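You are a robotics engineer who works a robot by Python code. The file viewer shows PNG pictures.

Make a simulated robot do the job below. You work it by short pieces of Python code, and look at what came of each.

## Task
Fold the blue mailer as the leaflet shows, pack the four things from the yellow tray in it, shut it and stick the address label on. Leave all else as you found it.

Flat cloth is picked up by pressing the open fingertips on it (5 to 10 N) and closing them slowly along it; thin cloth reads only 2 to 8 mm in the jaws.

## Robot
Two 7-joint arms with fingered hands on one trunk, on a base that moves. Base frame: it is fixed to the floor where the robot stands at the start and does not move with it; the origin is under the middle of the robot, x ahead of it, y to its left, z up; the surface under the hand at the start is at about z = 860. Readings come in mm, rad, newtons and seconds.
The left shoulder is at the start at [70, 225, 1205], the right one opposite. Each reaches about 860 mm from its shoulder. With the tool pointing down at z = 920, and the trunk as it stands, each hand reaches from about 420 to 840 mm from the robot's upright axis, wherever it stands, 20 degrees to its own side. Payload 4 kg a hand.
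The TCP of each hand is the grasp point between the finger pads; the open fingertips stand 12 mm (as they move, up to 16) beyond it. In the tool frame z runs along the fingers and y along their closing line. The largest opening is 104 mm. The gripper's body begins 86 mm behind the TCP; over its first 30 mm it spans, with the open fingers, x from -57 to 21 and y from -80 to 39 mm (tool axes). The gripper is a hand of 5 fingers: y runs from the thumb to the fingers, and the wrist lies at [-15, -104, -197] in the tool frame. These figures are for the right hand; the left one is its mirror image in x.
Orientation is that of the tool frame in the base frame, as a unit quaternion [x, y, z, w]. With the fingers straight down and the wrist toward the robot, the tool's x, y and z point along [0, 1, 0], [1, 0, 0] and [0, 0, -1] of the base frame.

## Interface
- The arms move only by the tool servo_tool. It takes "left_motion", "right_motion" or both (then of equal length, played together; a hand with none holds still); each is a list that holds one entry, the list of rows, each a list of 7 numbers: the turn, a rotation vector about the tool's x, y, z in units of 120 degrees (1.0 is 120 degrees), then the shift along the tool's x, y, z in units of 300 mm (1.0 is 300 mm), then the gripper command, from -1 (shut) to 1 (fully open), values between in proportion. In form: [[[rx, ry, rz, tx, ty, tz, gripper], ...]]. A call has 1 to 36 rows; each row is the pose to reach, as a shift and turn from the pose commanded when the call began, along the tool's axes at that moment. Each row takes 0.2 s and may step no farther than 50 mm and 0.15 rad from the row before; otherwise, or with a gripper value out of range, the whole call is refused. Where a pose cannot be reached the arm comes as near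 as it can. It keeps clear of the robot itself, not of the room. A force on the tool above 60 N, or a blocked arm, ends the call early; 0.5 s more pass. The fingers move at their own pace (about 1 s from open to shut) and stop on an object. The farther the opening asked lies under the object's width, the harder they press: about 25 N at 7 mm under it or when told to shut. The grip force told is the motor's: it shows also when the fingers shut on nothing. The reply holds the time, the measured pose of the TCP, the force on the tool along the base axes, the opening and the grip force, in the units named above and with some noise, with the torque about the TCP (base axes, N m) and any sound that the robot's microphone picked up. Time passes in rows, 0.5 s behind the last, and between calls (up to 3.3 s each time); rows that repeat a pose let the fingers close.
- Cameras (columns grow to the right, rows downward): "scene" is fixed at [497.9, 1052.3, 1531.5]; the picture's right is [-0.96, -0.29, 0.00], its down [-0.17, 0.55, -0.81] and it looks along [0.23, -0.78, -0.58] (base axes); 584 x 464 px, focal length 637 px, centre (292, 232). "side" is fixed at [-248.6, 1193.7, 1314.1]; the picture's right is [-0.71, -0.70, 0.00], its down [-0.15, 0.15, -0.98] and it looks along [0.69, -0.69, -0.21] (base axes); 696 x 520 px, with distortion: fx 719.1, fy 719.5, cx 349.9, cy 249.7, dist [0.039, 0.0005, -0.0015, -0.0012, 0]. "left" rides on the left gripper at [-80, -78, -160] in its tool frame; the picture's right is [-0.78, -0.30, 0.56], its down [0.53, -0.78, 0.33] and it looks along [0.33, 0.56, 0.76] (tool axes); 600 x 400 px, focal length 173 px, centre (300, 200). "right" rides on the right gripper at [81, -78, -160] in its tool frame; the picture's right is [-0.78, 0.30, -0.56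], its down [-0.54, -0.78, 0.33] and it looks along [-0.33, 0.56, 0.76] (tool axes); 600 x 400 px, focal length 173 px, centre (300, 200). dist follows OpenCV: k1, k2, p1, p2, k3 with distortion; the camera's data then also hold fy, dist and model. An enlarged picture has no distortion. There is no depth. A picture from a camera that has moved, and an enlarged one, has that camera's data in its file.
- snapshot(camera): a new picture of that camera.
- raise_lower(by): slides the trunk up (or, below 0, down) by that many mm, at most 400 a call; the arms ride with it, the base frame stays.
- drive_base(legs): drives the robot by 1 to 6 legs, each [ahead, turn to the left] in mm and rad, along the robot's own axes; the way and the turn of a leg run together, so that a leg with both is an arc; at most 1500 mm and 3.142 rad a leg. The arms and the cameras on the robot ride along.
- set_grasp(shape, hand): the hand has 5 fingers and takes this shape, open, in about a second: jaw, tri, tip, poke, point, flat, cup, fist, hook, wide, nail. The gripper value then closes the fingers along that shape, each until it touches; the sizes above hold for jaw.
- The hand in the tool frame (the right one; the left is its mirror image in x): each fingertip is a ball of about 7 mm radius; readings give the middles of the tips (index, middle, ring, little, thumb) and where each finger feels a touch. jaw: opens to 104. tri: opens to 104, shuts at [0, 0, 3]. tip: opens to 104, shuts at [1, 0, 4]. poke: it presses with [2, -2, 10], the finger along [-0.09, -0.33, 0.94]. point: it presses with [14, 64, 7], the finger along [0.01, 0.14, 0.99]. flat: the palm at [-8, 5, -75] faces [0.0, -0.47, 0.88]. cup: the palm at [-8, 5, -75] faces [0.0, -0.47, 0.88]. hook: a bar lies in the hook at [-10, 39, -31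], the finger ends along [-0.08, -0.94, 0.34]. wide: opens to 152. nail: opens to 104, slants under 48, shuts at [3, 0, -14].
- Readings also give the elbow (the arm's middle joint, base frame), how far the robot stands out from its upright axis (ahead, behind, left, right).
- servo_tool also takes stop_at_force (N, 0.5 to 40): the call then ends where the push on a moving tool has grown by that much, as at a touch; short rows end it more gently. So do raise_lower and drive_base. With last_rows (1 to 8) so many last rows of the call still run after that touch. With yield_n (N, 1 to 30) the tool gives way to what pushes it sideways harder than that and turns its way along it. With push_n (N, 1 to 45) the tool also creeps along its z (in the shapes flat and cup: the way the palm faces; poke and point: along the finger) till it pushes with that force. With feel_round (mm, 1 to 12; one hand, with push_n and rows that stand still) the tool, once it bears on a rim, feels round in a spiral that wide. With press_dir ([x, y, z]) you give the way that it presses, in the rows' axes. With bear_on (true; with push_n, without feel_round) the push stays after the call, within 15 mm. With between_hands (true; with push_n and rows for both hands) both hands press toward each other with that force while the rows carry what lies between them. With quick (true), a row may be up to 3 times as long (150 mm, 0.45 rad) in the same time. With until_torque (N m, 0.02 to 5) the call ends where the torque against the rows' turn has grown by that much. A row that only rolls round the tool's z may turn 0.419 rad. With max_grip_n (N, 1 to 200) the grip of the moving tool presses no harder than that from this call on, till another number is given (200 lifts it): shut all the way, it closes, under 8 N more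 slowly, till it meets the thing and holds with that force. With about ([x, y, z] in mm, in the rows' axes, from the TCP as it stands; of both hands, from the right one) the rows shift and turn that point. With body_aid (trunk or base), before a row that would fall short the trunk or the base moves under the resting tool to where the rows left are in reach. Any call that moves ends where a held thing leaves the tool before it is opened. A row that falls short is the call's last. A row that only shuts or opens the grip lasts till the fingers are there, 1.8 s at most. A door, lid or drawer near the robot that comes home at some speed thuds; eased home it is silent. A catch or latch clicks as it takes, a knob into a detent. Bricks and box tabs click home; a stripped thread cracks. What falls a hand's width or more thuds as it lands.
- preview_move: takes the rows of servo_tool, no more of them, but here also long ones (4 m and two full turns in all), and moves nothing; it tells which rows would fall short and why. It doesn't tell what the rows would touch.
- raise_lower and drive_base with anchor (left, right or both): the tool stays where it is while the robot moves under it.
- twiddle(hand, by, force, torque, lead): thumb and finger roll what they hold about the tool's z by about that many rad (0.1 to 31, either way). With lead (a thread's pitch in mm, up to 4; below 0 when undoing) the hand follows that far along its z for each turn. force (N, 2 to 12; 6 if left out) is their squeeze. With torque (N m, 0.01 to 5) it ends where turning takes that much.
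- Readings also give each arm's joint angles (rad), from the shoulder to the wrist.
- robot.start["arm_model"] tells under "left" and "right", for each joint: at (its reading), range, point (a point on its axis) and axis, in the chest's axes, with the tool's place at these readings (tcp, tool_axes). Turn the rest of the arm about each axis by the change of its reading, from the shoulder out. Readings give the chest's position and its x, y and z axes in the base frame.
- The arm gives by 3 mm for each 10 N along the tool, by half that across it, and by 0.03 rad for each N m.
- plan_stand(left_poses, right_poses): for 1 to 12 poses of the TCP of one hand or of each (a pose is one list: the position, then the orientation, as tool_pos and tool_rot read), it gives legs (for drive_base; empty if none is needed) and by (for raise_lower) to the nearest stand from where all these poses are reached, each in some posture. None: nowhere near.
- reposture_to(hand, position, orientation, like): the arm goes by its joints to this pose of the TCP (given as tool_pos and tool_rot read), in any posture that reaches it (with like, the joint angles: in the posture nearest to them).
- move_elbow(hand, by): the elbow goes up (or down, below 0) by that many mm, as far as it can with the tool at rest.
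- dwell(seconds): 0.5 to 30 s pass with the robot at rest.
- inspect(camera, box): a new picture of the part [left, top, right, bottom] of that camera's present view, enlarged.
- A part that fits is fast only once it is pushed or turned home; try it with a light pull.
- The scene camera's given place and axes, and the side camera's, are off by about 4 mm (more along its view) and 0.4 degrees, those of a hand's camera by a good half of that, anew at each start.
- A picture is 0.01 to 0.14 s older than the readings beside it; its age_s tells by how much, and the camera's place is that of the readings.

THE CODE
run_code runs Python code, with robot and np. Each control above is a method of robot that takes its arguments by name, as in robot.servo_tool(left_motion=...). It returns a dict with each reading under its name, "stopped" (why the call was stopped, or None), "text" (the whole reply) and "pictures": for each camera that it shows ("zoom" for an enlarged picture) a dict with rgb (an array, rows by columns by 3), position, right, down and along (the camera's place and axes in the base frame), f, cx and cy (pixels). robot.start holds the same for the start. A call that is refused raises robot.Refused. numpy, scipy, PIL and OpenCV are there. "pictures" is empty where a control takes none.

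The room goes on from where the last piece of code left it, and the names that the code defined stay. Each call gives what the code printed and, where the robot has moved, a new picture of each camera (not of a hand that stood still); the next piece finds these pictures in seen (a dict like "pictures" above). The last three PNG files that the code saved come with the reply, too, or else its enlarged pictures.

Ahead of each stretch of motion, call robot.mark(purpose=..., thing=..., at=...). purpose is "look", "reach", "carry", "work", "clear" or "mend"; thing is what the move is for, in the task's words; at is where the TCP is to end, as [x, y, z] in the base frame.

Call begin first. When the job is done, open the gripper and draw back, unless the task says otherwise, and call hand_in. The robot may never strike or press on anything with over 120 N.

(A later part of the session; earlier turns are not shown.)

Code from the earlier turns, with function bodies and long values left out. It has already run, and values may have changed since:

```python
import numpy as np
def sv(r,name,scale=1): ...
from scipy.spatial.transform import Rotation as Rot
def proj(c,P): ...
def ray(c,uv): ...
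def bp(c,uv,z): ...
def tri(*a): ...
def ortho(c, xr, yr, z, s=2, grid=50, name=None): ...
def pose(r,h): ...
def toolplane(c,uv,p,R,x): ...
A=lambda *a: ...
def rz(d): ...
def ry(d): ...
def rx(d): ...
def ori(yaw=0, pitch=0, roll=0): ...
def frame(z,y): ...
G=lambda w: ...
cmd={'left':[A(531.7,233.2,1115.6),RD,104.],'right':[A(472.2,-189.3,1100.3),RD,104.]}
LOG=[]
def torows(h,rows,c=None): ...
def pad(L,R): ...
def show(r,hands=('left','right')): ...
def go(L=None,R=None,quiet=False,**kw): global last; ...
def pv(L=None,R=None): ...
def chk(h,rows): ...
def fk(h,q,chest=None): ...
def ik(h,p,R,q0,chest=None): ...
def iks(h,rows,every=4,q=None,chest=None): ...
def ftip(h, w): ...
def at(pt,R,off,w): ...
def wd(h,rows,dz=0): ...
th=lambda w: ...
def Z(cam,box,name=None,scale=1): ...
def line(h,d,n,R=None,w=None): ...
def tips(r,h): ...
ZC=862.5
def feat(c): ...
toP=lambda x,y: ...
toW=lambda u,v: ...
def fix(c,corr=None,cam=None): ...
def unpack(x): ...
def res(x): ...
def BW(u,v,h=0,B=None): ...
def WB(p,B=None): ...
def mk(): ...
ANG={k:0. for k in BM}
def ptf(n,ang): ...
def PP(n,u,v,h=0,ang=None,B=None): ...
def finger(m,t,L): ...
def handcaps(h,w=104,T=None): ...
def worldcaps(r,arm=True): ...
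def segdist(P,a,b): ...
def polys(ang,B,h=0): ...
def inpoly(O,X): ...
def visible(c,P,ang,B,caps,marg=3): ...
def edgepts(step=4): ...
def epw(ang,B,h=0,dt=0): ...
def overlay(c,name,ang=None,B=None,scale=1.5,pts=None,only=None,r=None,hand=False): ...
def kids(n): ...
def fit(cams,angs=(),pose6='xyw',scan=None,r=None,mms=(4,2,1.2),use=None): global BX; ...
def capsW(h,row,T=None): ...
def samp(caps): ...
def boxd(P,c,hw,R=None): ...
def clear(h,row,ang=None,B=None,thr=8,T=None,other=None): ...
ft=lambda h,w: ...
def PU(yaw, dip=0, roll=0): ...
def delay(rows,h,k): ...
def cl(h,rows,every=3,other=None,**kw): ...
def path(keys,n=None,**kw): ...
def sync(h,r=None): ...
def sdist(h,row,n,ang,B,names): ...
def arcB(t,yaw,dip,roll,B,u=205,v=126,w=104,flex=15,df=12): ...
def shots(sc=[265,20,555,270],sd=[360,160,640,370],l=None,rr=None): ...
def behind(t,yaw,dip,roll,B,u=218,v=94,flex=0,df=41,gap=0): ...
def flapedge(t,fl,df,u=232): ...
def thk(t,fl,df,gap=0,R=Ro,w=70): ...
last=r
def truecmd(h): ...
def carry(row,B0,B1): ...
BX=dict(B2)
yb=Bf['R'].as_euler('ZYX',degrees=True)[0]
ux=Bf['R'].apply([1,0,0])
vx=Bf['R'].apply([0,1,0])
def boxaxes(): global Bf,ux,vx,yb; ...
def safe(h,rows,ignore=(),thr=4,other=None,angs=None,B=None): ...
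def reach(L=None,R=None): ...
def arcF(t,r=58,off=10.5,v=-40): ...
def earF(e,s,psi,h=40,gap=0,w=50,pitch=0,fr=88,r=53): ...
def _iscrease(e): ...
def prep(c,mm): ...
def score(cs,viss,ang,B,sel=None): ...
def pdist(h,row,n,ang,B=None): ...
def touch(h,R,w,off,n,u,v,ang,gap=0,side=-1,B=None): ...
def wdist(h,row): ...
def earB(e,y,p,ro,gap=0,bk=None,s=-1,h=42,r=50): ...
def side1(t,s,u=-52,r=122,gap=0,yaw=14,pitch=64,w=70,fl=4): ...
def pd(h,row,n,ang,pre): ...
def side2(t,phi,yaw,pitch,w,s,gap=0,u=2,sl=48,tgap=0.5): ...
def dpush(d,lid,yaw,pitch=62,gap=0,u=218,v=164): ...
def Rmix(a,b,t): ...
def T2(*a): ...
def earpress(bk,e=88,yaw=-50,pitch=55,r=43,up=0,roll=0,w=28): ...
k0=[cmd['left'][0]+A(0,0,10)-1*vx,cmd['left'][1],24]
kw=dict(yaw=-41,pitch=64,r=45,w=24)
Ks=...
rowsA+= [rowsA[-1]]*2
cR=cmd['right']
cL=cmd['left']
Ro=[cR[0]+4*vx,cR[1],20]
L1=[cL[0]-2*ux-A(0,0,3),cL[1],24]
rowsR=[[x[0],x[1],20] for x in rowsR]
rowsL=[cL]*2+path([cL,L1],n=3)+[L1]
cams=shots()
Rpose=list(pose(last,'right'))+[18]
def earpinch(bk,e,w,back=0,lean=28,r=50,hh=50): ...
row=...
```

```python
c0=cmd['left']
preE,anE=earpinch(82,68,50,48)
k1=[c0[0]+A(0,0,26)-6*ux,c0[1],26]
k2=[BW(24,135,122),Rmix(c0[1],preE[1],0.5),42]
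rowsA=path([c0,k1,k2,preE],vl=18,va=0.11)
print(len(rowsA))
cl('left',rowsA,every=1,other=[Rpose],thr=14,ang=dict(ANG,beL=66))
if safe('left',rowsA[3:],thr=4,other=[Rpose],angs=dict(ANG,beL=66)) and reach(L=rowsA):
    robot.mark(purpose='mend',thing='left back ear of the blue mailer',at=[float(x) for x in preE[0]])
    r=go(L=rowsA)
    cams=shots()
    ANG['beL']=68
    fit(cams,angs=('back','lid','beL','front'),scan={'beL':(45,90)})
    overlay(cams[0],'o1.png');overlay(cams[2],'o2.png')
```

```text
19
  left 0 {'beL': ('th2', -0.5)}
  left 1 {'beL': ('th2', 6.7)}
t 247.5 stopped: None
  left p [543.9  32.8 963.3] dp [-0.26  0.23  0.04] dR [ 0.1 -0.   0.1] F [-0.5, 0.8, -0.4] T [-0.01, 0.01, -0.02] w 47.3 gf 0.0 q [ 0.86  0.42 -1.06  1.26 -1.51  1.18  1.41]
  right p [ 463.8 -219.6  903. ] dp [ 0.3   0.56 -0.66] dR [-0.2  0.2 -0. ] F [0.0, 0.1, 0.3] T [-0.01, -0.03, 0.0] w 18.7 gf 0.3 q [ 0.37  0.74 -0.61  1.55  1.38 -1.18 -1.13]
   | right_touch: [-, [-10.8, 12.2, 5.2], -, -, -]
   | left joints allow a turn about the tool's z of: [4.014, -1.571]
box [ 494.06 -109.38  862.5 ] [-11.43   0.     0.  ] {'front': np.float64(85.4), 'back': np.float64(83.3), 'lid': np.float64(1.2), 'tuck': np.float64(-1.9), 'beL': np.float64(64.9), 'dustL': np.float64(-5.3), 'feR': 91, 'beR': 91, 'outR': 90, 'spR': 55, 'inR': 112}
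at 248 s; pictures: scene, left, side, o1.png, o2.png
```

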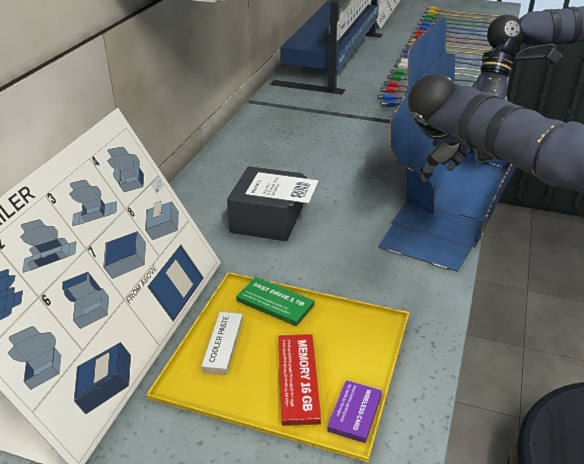

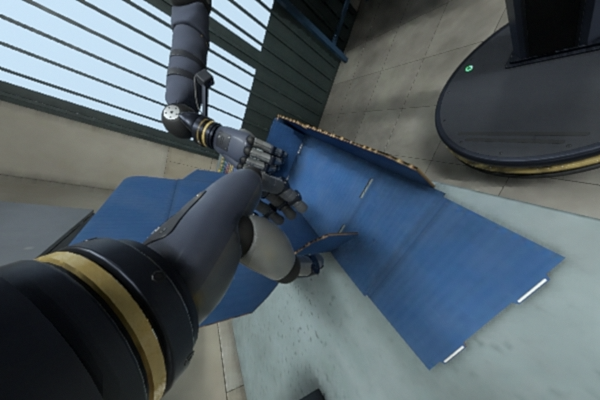

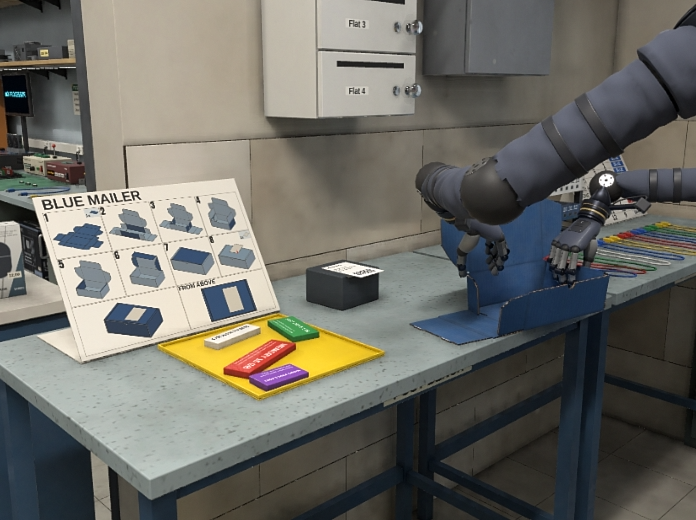

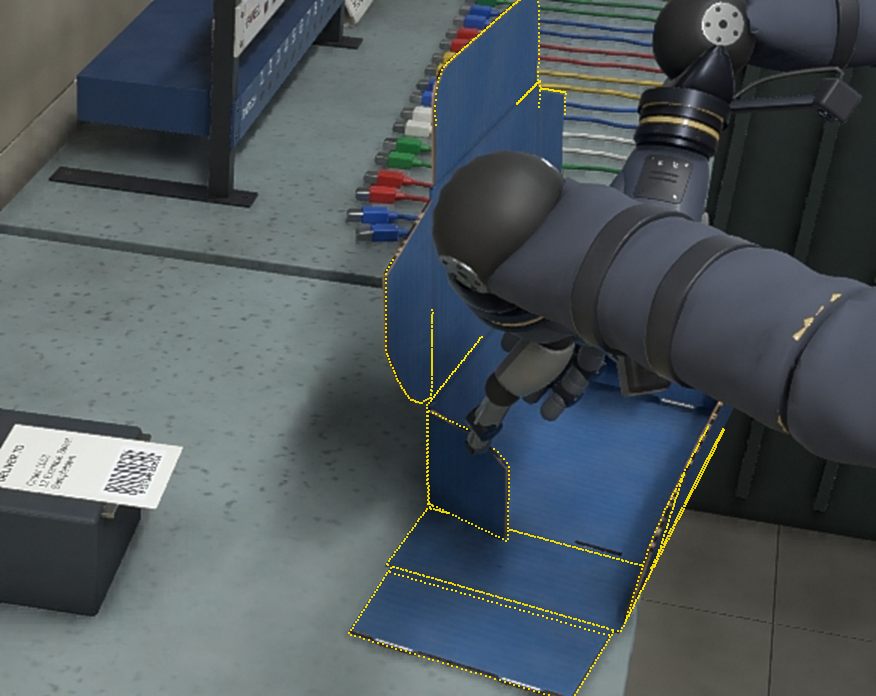

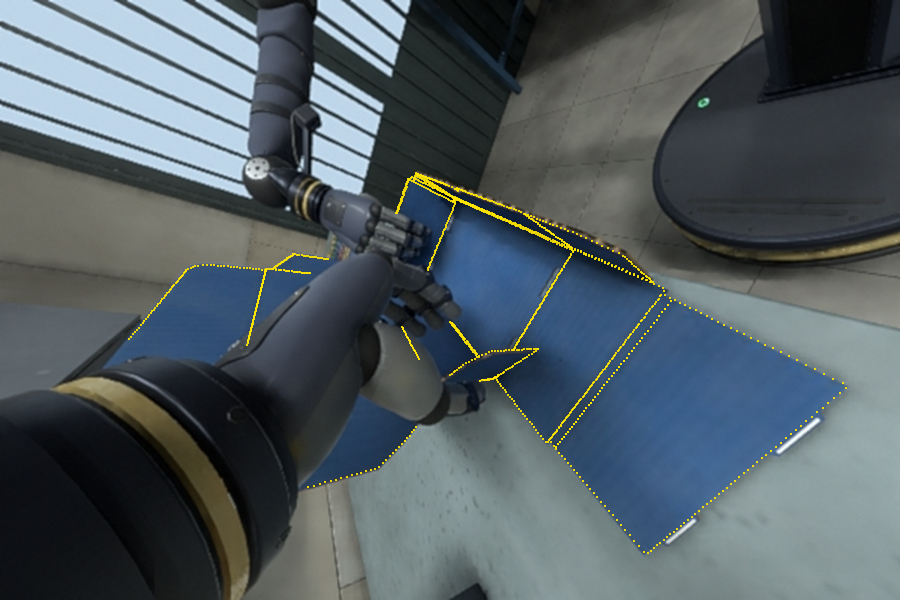

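```python
BX['p'][:2]=[493.3,-108.2];ANG['back']=82.6;boxaxes()
G0,_=earpinch(82.6,65,40,0); G1,_=earpinch(82.6,65,0,0)
Gm,_=earpinch(82.6,65,47,22)
rowsA=path([cmd['left'],Gm,G0],vl=14)+[[G1[0],G1[1],w] for w in (26,14,0,0,0)]
G2=[earpinch(bk,e,0)[0] for bk,e in ((86,67),(90,69))]
G2[-1][0]=G2[-1][0]-A(0,0,1.5)
rowsB=path([G1]+G2,n=5)
if reach(L=rowsA+rowsB):
    robot.mark(purpose='mend',thing='back wall of the blue mailer',at=[float(x) for x in G2[-1][0]])
    r=go(L=rowsA+rowsB+[rowsB[-1]]*2)
    print(last['left_fingertips'])
    cams=shots()
    ANG.update(back=89,beL=69)
    fit(cams,angs=('back','lid','beL','front'),scan={'back':(78,95)})
    overlay(cams[0],'o1.png');overlay(cams[2],'o2.png');overlay(cams[3],'o3.png')
```

```text
t 253.2 stopped: None
  left p [548.4  19.6 912.6] dp [-2.36 -0.68  1.6 ] dR [0.1 0.  0. ] F [-1.6, -0.4, 2.6] T [0.03, 0.0, -0.1] w 0.0 gf 24.9 q [ 0.77  0.39 -1.07  1.22 -1.58  1.    1.27]
  right p [ 463.3 -219.5  903. ] dp [-0.2   0.66 -0.66] dR [-0.2  0.2 -0. ] F [0.9, 0.5, 0.0] T [0.02, -0.03, 0.0] w 19.4 gf 0.0 q [ 0.37  0.74 -0.61  1.55  1.38 -1.18 -1.13]
   | left_mean force: [-1.65, -1.18, 3.22]
   | left_touch: [[-7.1, 1.3, 4.3], [9.7, 1.4, 3.3], [27.1, 1.5, 0.0], -, [-1.0, -1.8, 1.8]]
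   | right_mean force: [0.54, 1.19, 0.24]
   | right_touch: [[6.5, 10.4, 5.2], -, -, -, -]
   | left joints allow a turn about the tool's z of: [3.665, -1.745]
[[-7.0, 5.5, 4.2], [10.3, 6.2, 3.1], [28.1, 5.9, 0.1], [42.3, 2.0, -11.2], [-1.1, -5.9, 0.9]]
box [ 494.8  -109.28  862.5 ] [-11.29   0.     0.  ] {'front': np.float64(85.4), 'back': np.float64(90.6), 'lid': np.float64(1.6), 'tuck': np.float64(-1.9), 'beL': np.float64(68.8), 'dustL': np.float64(-5.3), 'feR': 91, 'beR': 91, 'outR': 90, 'spR': 55, 'inR': 112}
at 253 s; pictures: scene, left, side, o1.png, o2.png, o3.png
```

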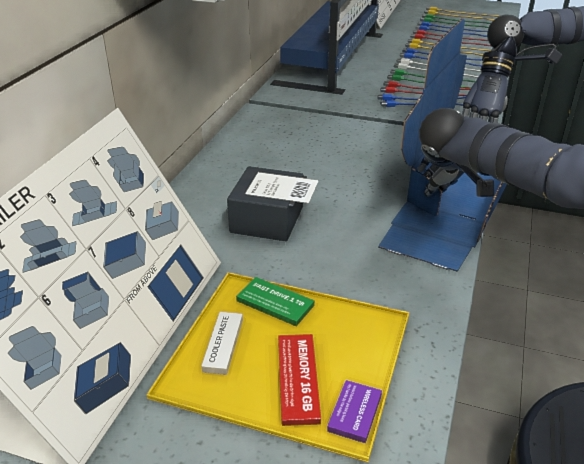

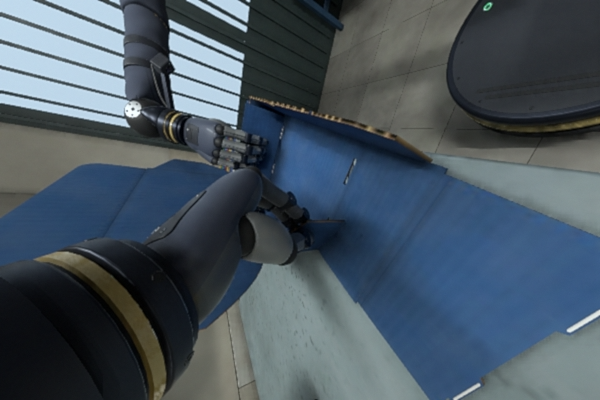

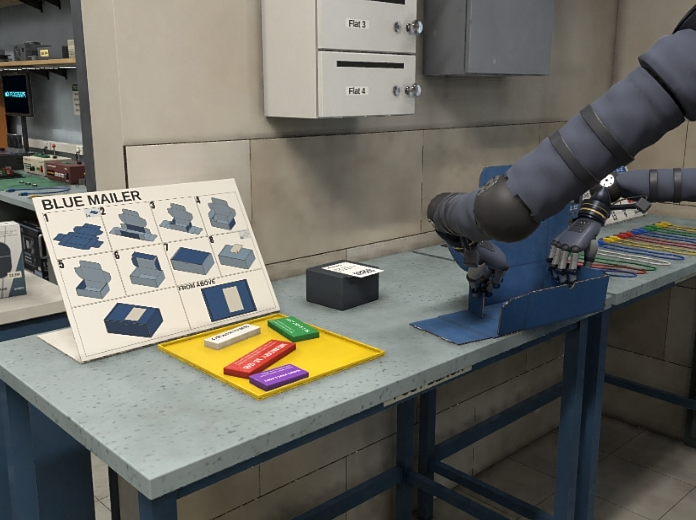

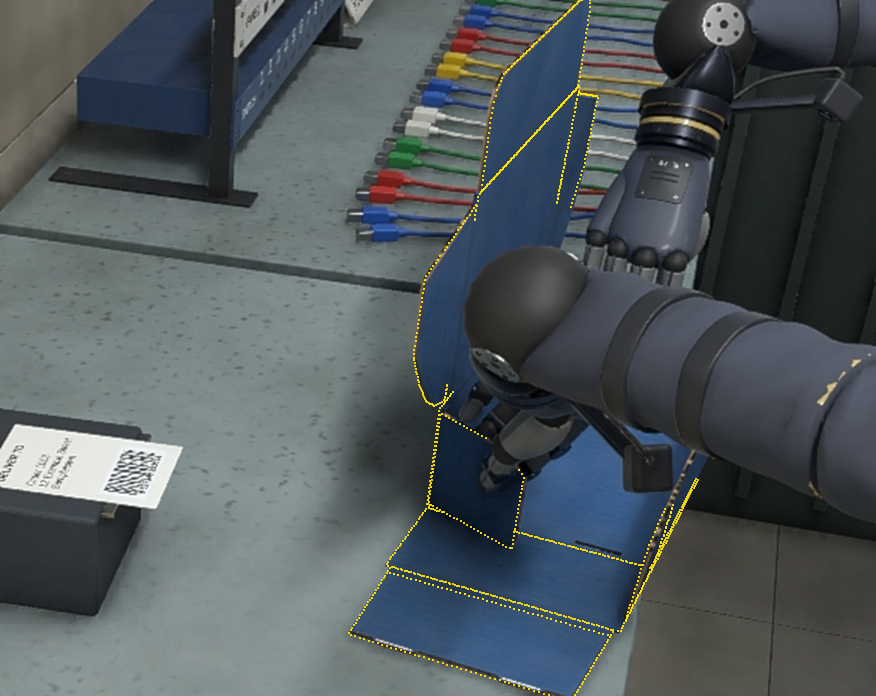

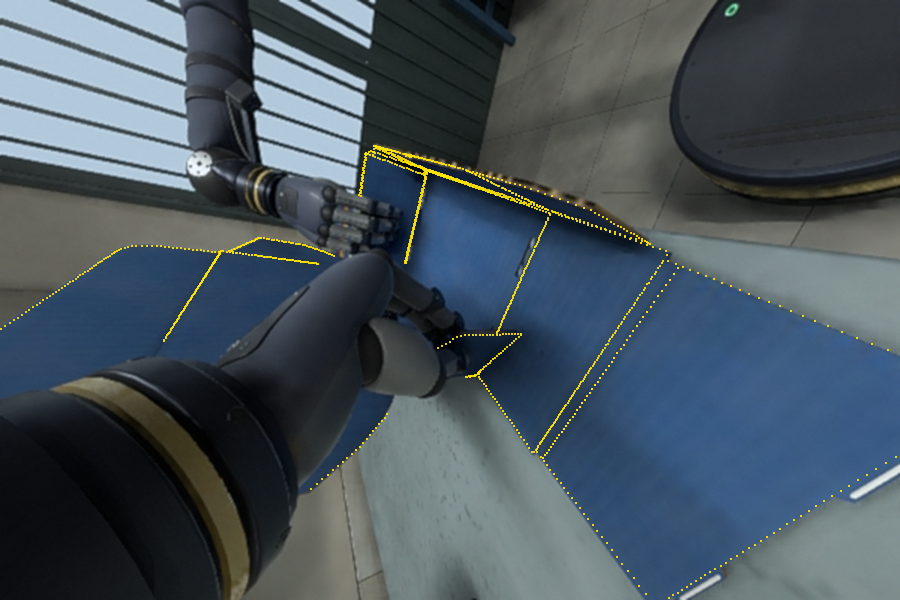

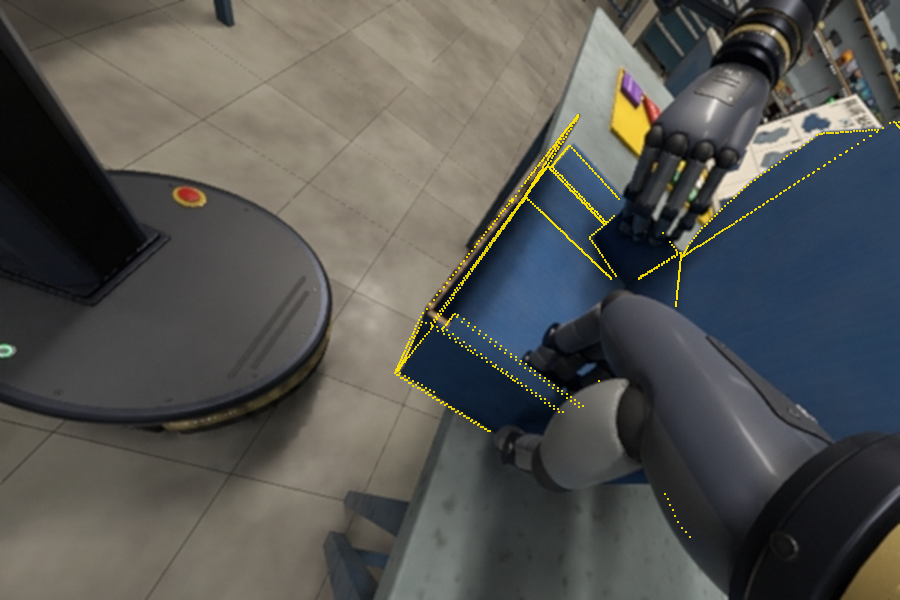

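```python
boxaxes()
cR=cmd['right']
print(WB(cR[0]),last['right_fingertips'])
R0=ori(yb+90,0)
S0=[cR[0]-3*vx,R0,0]
rowsR=path([cR,S0],n=4)+[S0]*3
robot.mark(purpose='work',thing='right inner panel of the blue mailer',at=[float(x) for x in S0[0]])
r=go(R=rowsR)
print(last['right_fingertips'],[k for k in last if k not in LOG[3]])
ca=Z('scene',[485,150,525,180],'s1.png',1.5)
cb=Z('left',[235,90,325,195],'s2.png',2)
cc=Z('right',[250,180,340,260],'s3.png',1.5)
```

```text
[  -8.98 -114.86   41.16] [[5.8, 17.5, 3.4], [-10.6, 16.6, 4.1], [-27.0, 17.3, 0.3], [-43.5, 19.4, -11.5], [0.1, -18.0, 3.4]]
t 254.7 stopped: None
  left p [548.9  19.7 912.3] dp [-1.86 -0.58  1.3 ] dR [0.1 0.  0. ] F [-1.2, -0.9, 3.6] T [-0.01, 0.0, -0.08] w 0.0 gf 24.5 q [ 0.77  0.39 -1.07  1.22 -1.58  0.99  1.27]
  right p [ 462.8 -222.4  904. ] dp [-0.11  0.7   0.34] dR [-0.3  0.1  0.2] F [0.7, 2.6, -0.3] T [0.04, 0.05, 0.16] w 10.5 gf 24.9 q [ 0.35  0.75 -0.6   1.57  1.37 -1.16 -1.09]
   | left_mean force: [-0.68, -1.06, 3.33]
   | left_touch: [[-6.9, 1.2, 4.4], [9.4, 0.6, 2.7], [26.7, 0.5, 0.2], -, [0.0, -1.5, 2.3]]
   | right_mean force: [0.64, 2.14, 0.5]
   | right_touch: [[5.5, 7.2, 3.9], [-11.8, 5.2, 3.2], [-27.6, 6.2, 0.1], [-43.5, 5.8, -12.9], [0.8, -3.3, 0.6]]
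   | right joints allow a turn about the tool's z of: [2.793, -2.443]
[[7.0, 11.5, 2.4], [-11.4, 11.2, 3.2], [-28.4, 10.9, -0.1], [-42.4, 11.0, -13.5], [1.0, -6.7, 0.9]] []
at 255 s; pictures: scene, right, side, s1.png, s2.png, s3.png
```

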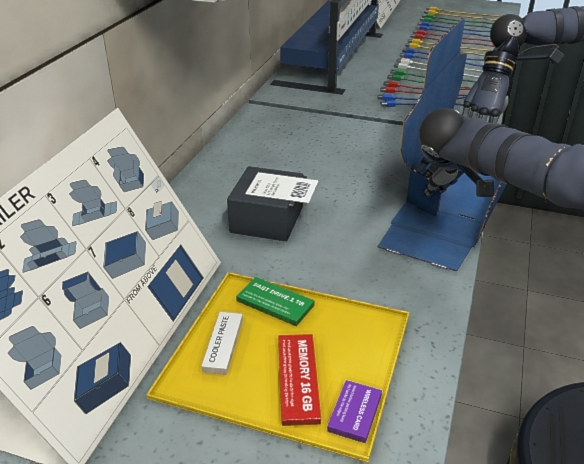

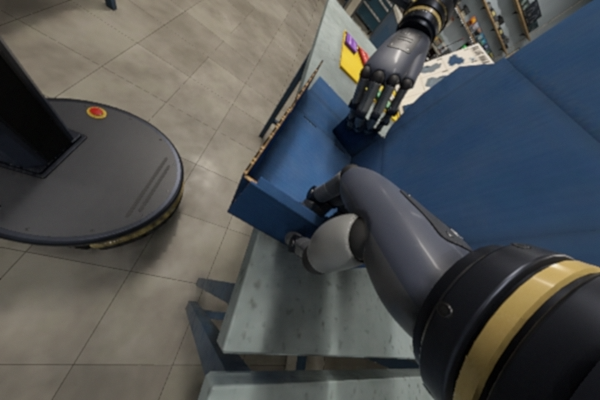

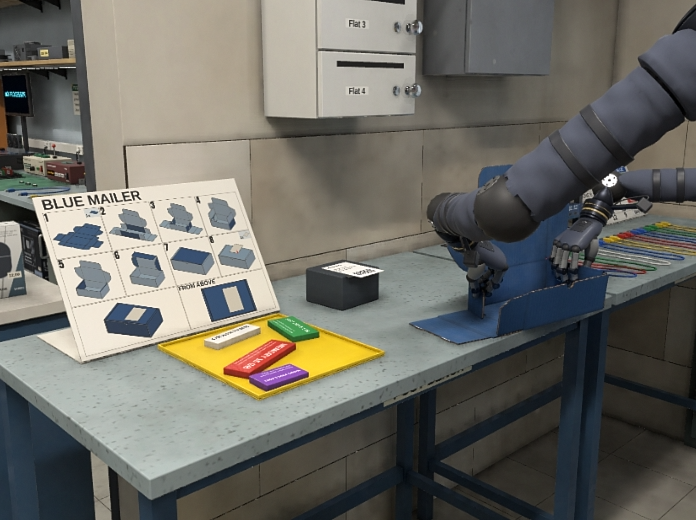

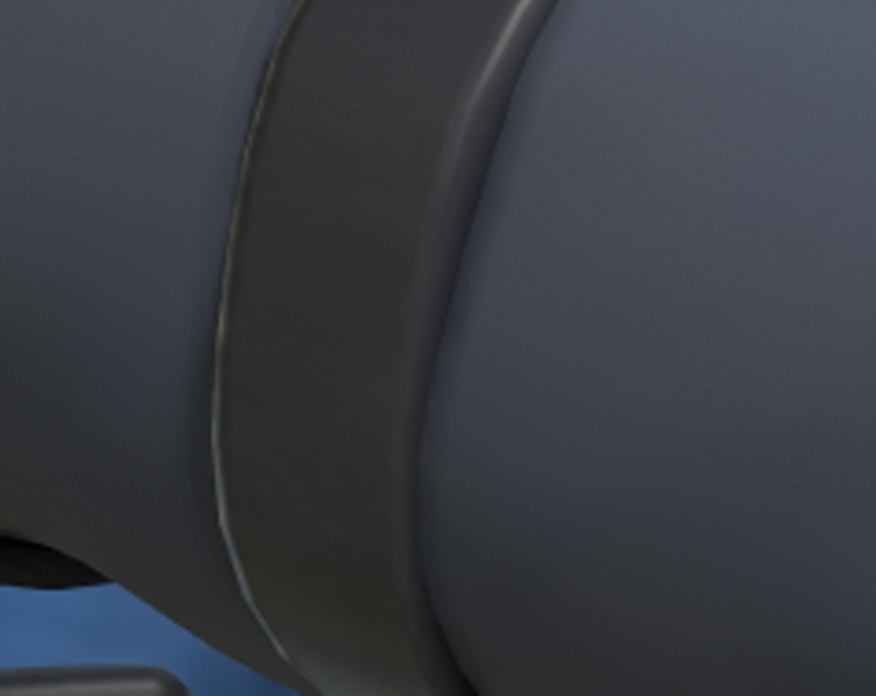

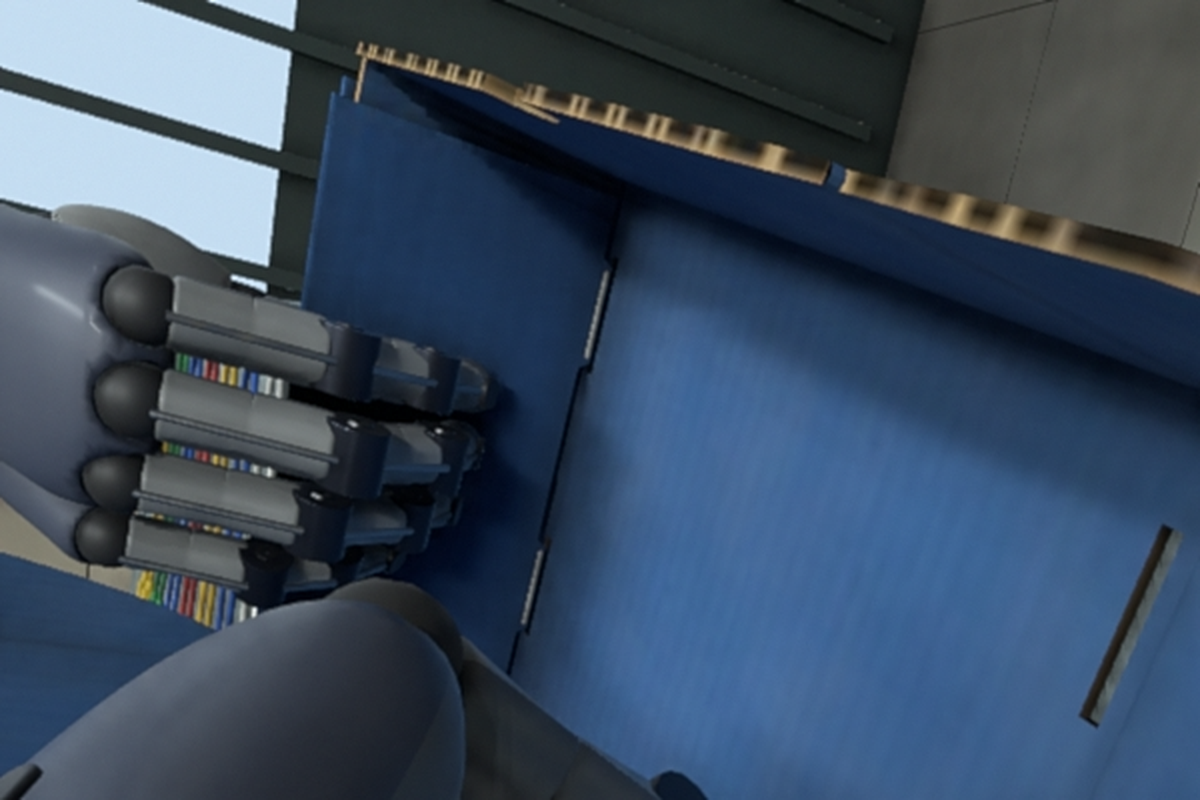

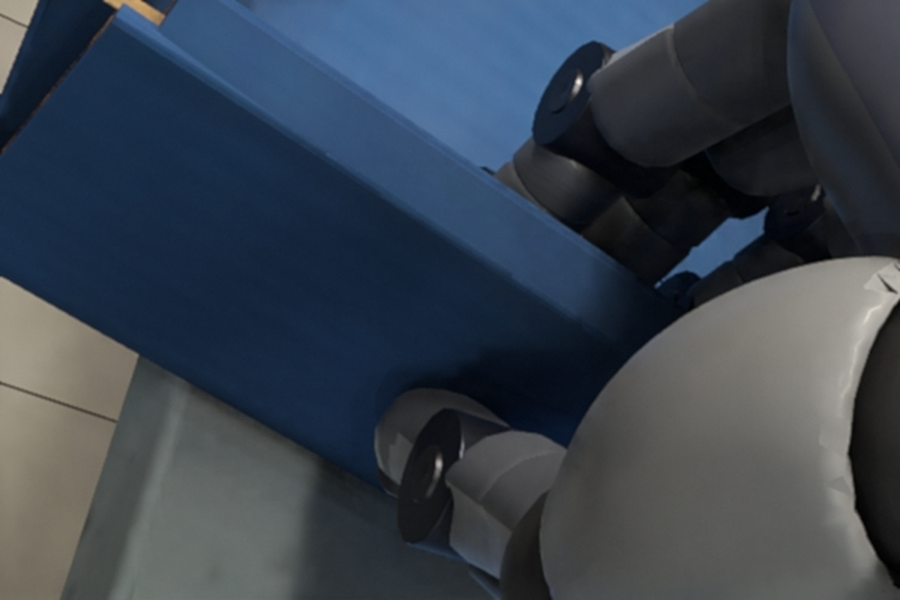

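```python
cR=cmd['right']
C=cR[0]+cR[1].apply(A(0,2,2))
S1=at(C-A(0,0,7)+1*vx,ori(yb+90,-11),A(0,2,2),0)
rowsR=path([cR,S1],n=6)+[S1]*2
if reach(R=rowsR):
    r=go(R=rowsR)
    print(last['right_fingertips'],[k for k in last if k not in LOG[3]])
    print([l for l in last['text'].split('\n') if not l.startswith(('left','right'))])
    cb=Z('left',[255,110,300,185],'s2.png',2.5)
    cc=Z('right',[215,150,290,215],'s3.png',1.5)
```

```text
t 256.4 stopped: None
  left p [548.6  19.3 912.4] dp [-2.16 -0.98  1.4 ] dR [ 0.1 -0.1  0. ] F [1.6, -3.2, 2.4] T [0.05, -0.02, -0.04] w 0.0 gf 25.2 q [ 0.77  0.39 -1.07  1.22 -1.58  0.99  1.26]
  right p [ 463.1 -220.5  900.9] dp [-0.09  1.21  3.89] dR [0.1 0.2 0.1] F [-1.8, 0.3, 9.7] T [0.09, -0.01, 0.07] w 9.8 gf 25.3 q [ 0.44  0.71 -0.7   1.6   1.17 -1.24 -0.91]
   | left_mean force: [1.4, -2.62, 2.23]
   | left_touch: [[-7.2, 0.1, 4.3], [10.3, 1.4, 2.5], [27.4, 0.6, -0.6], -, [0.5, -1.4, 2.6]]
   | right_mean force: [-1.52, 0.09, 9.7]
   | right_touch: [[5.5, 4.6, 4.1], [-11.9, 5.3, 3.8], [-27.4, 4.6, 0.2], -, [1.0, -5.2, 1.1]]
   | right joints allow a turn about the tool's z of: [2.967, -2.618]
[[5.9, 8.8, 3.1], [-11.4, 10.3, 1.5], [-28.0, 10.3, 0.2], [-43.5, 10.2, -13.6], [1.5, -8.8, 0.1]] []
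['time_s: 256.4', 'trunk travel left (down, up): [-862.0, 78.0]', 'robot x, y, heading: [4.0, 2.1, -0.001]', 'stands out: [590.0, 270.0, 413.0, 512.0]', 'chest position: [-2.0, -0.4, 1366.9]', 'chest axes: [[1.0, -0.0002, 0.0012], [0.0002, 1.0, 0.0001], [-0.0012, -0.0001, 1.0]]']
at 256 s; pictures: scene, right, side, s2.png, s3.png
```

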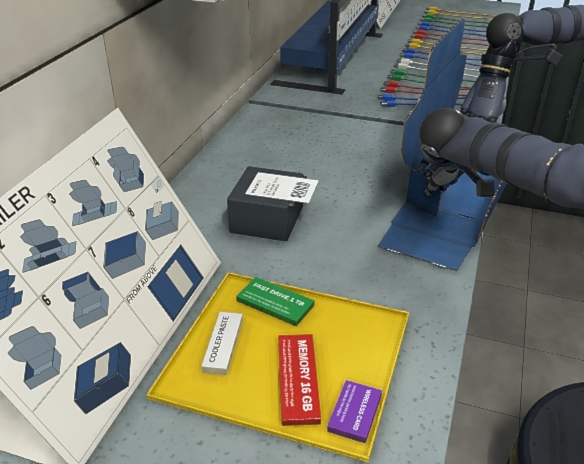

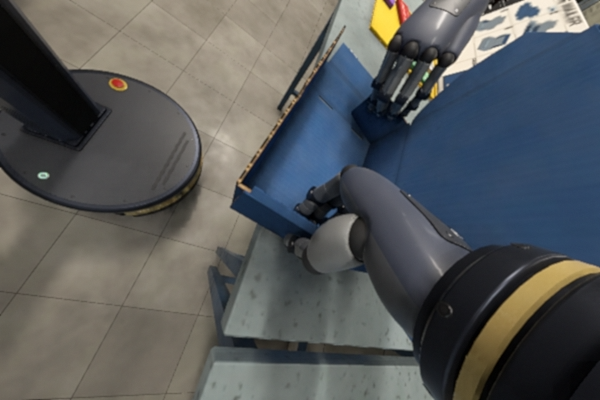

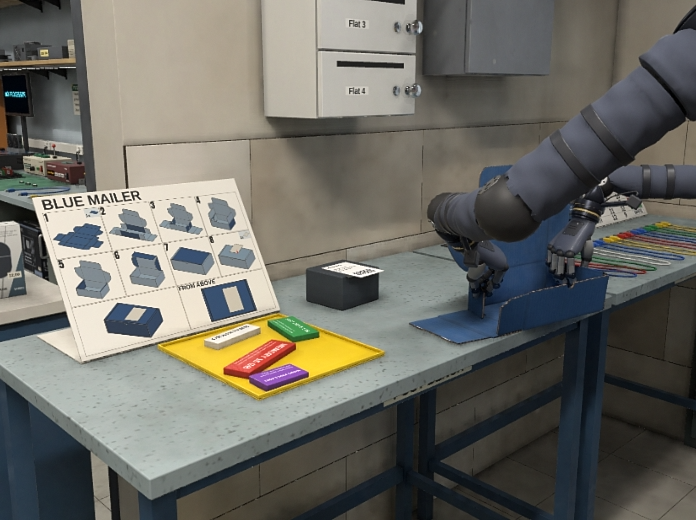

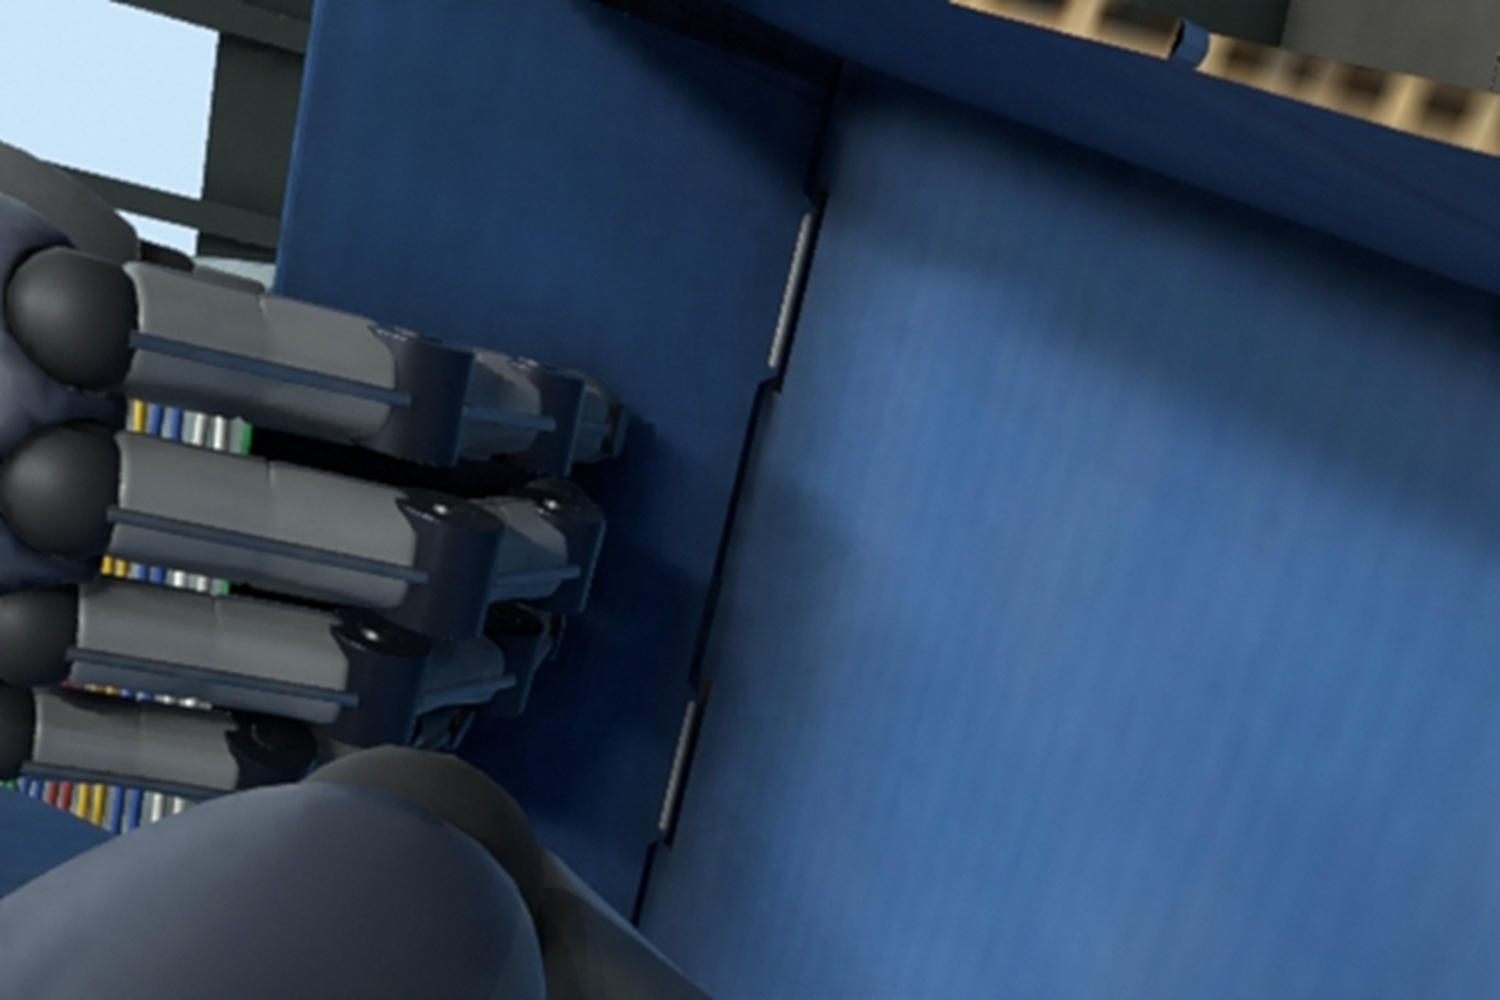

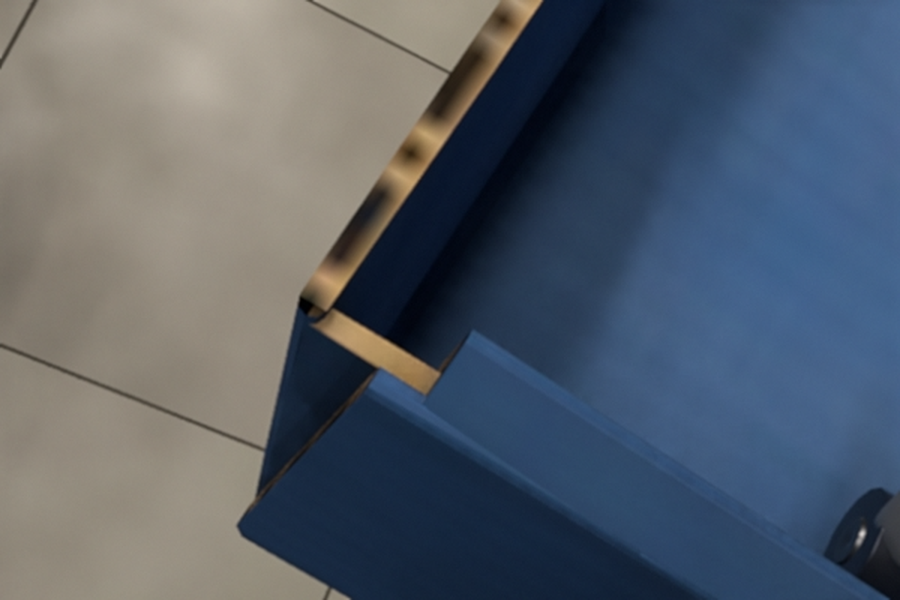

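```python
cams=shots()
ANG.update(front=83,spR=65,inR=114)
fit(cams,angs=('back','lid','front','feL','beL'),scan={'feL':(-15,15)})
boxaxes()
B0={'p':BX['p'].copy(),'R':BX['R']}
y0=yb; p0=BX['p'].copy(); p1=A(495,-106,ZC); y1=7.0
n=12
ts=(1-np.cos(np.linspace(0,np.pi,n+1)[1:]))/2
Bs=[{'p':p0+(p1-p0)*t,'R':Rot.from_euler('z',y0+(y1-y0)*t,degrees=True)} for t in ts]
rowsL=[carry(cmd['left'],B0,B) for B in Bs]; rowsR=[carry(cmd['right'],B0,B) for B in Bs]
print(rowsL[-1][0],rowsR[-1][0],wdist('left',rowsL[-1]),wdist('right',rowsR[-1]))
print(reach(L=rowsL,R=rowsR))
overlay(cams[1],'o1.png')
```

```text
box [ 496.15 -108.57  862.5 ] [-11.33   0.     0.  ] {'front': np.float64(85.9), 'back': np.float64(91.5), 'lid': np.float64(0.8), 'tuck': np.float64(-1.9), 'feL': np.float64(-1.9), 'beL': np.float64(70.0), 'dustL': np.float64(-5.3), 'feR': 91, 'beR': 91, 'outR': 90, 'spR': 65, 'inR': 114}
[506.32  33.49 911.  ] [ 499.29 -223.76  897.01] 480.00336086244596 525.3368584638554
True
at 256 s; pictures: scene, side, o1.png
```

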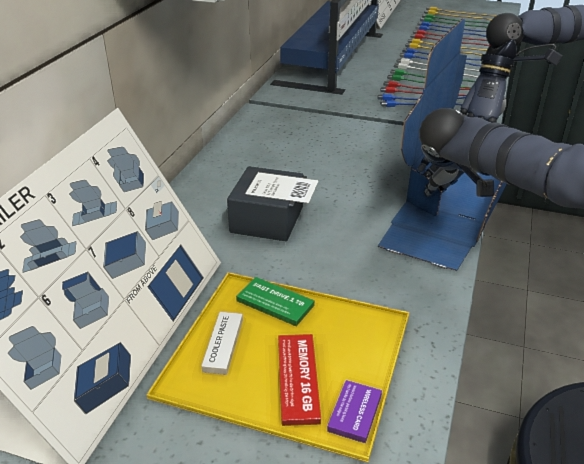

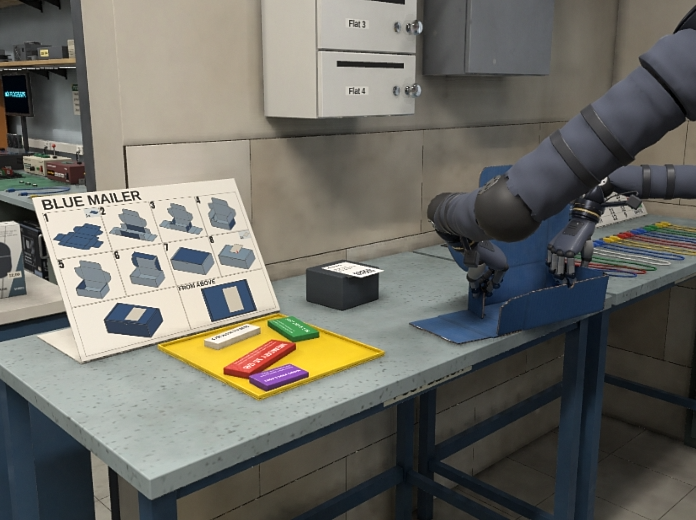

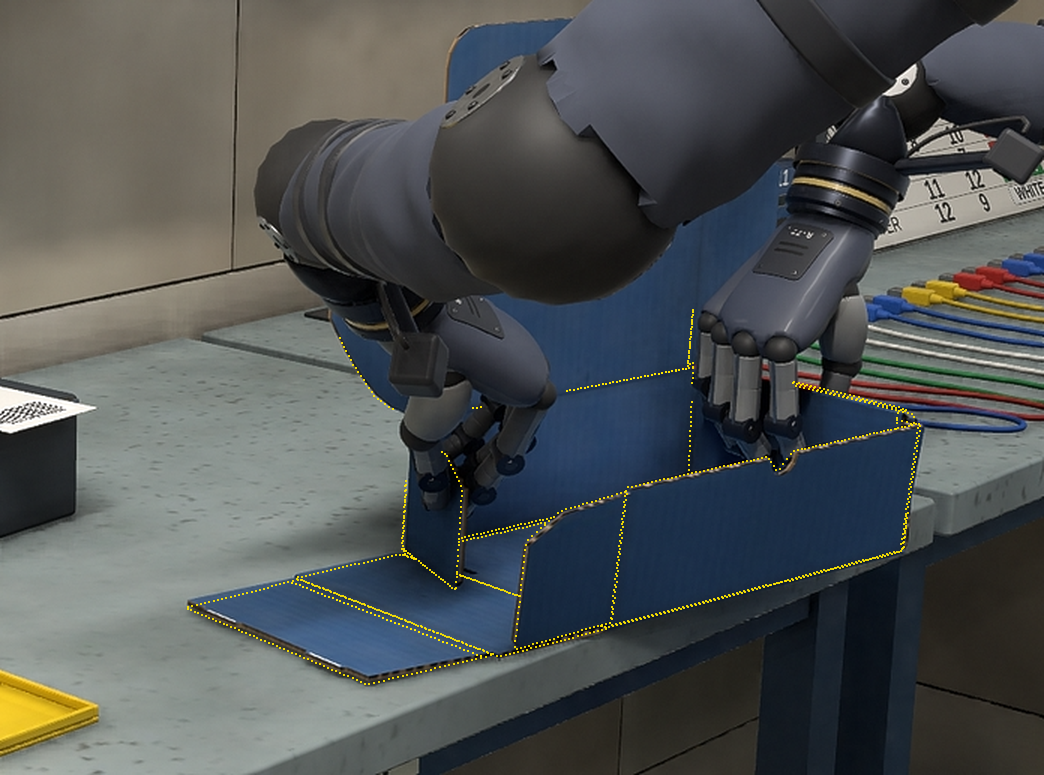

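```python
robot.mark(purpose='carry',thing='blue mailer',at=[float(x) for x in rowsR[-1][0]])
r=go(L=rowsL+[rowsL[-1]],R=rowsR+[rowsR[-1]])
BX.update(Bs[-1]);
cams=shots()
fit(cams,angs=('back','lid','front','feL','beL'))
boxaxes()
print([l for l in last['text'].split('\n') if not l.startswith(('left','right'))])
overlay(cams[0],'o1.png');overlay(cams[1],'o2.png')
cb=Z('left',[255,110,300,185],'s2.png',2)
```

```text
t 259.2 stopped: None
  left p [504.9  33.3 913.2] dp [-1.42 -0.19  2.2 ] dR [ 0.1 -0.2 -0.1] F [1.8, -1.7, 1.7] T [0.02, -0.01, -0.08] w 0.0 gf 24.6 q [ 0.61  0.54 -1.08  1.59 -1.97  0.78  1.85]
  right p [ 498.8 -222.   901.1] dp [-0.49  1.76  4.09] dR [0.1 0.  0.1] F [-2.8, 2.6, 6.3] T [0.08, -0.03, 0.14] w 10.3 gf 25.1 q [ 0.6   0.62 -0.77  1.36  1.27 -1.38 -1.3 ]
   | left_touch: [[-7.1, 0.9, 4.1], [9.5, 1.2, 3.1], [28.0, 1.1, -0.1], -, [-0.9, -2.2, 3.4]]
   | right_touch: [[4.9, 5.7, 3.2], [-11.0, 6.1, 2.6], [-26.9, 5.1, 0.7], -, [0.9, -4.2, -0.6]]
   | left joints allow a turn about the tool's z of: [4.014, -1.222]
   | right joints allow a turn about the tool's z of: [3.142, -2.094]
box [ 492.22 -106.33  862.5 ] [6.85 0.   0.  ] {'front': np.float64(85.9), 'back': np.float64(89.8), 'lid': np.float64(2.6), 'tuck': np.float64(-1.9), 'feL': np.float64(-1.1), 'beL': np.float64(71.7), 'dustL': np.float64(-5.3), 'feR': 91, 'beR': 91, 'outR': 90, 'spR': 65, 'inR': 114}
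['time_s: 259.2', 'trunk travel left (down, up): [-862.0, 78.0]', 'robot x, y, heading: [4.0, 2.1, -0.001]', 'stands out: [572.0, 270.0, 460.0, 486.0]', 'chest position: [-1.9, 1.0, 1366.7]', 'chest axes: [[1.0, 0.0, 0.0009], [0.0, 1.0, -0.0003], [-0.0009, 0.0003, 1.0]]']
at 259 s; pictures: scene, right, left, side, o1.png, o2.png, s2.png
```

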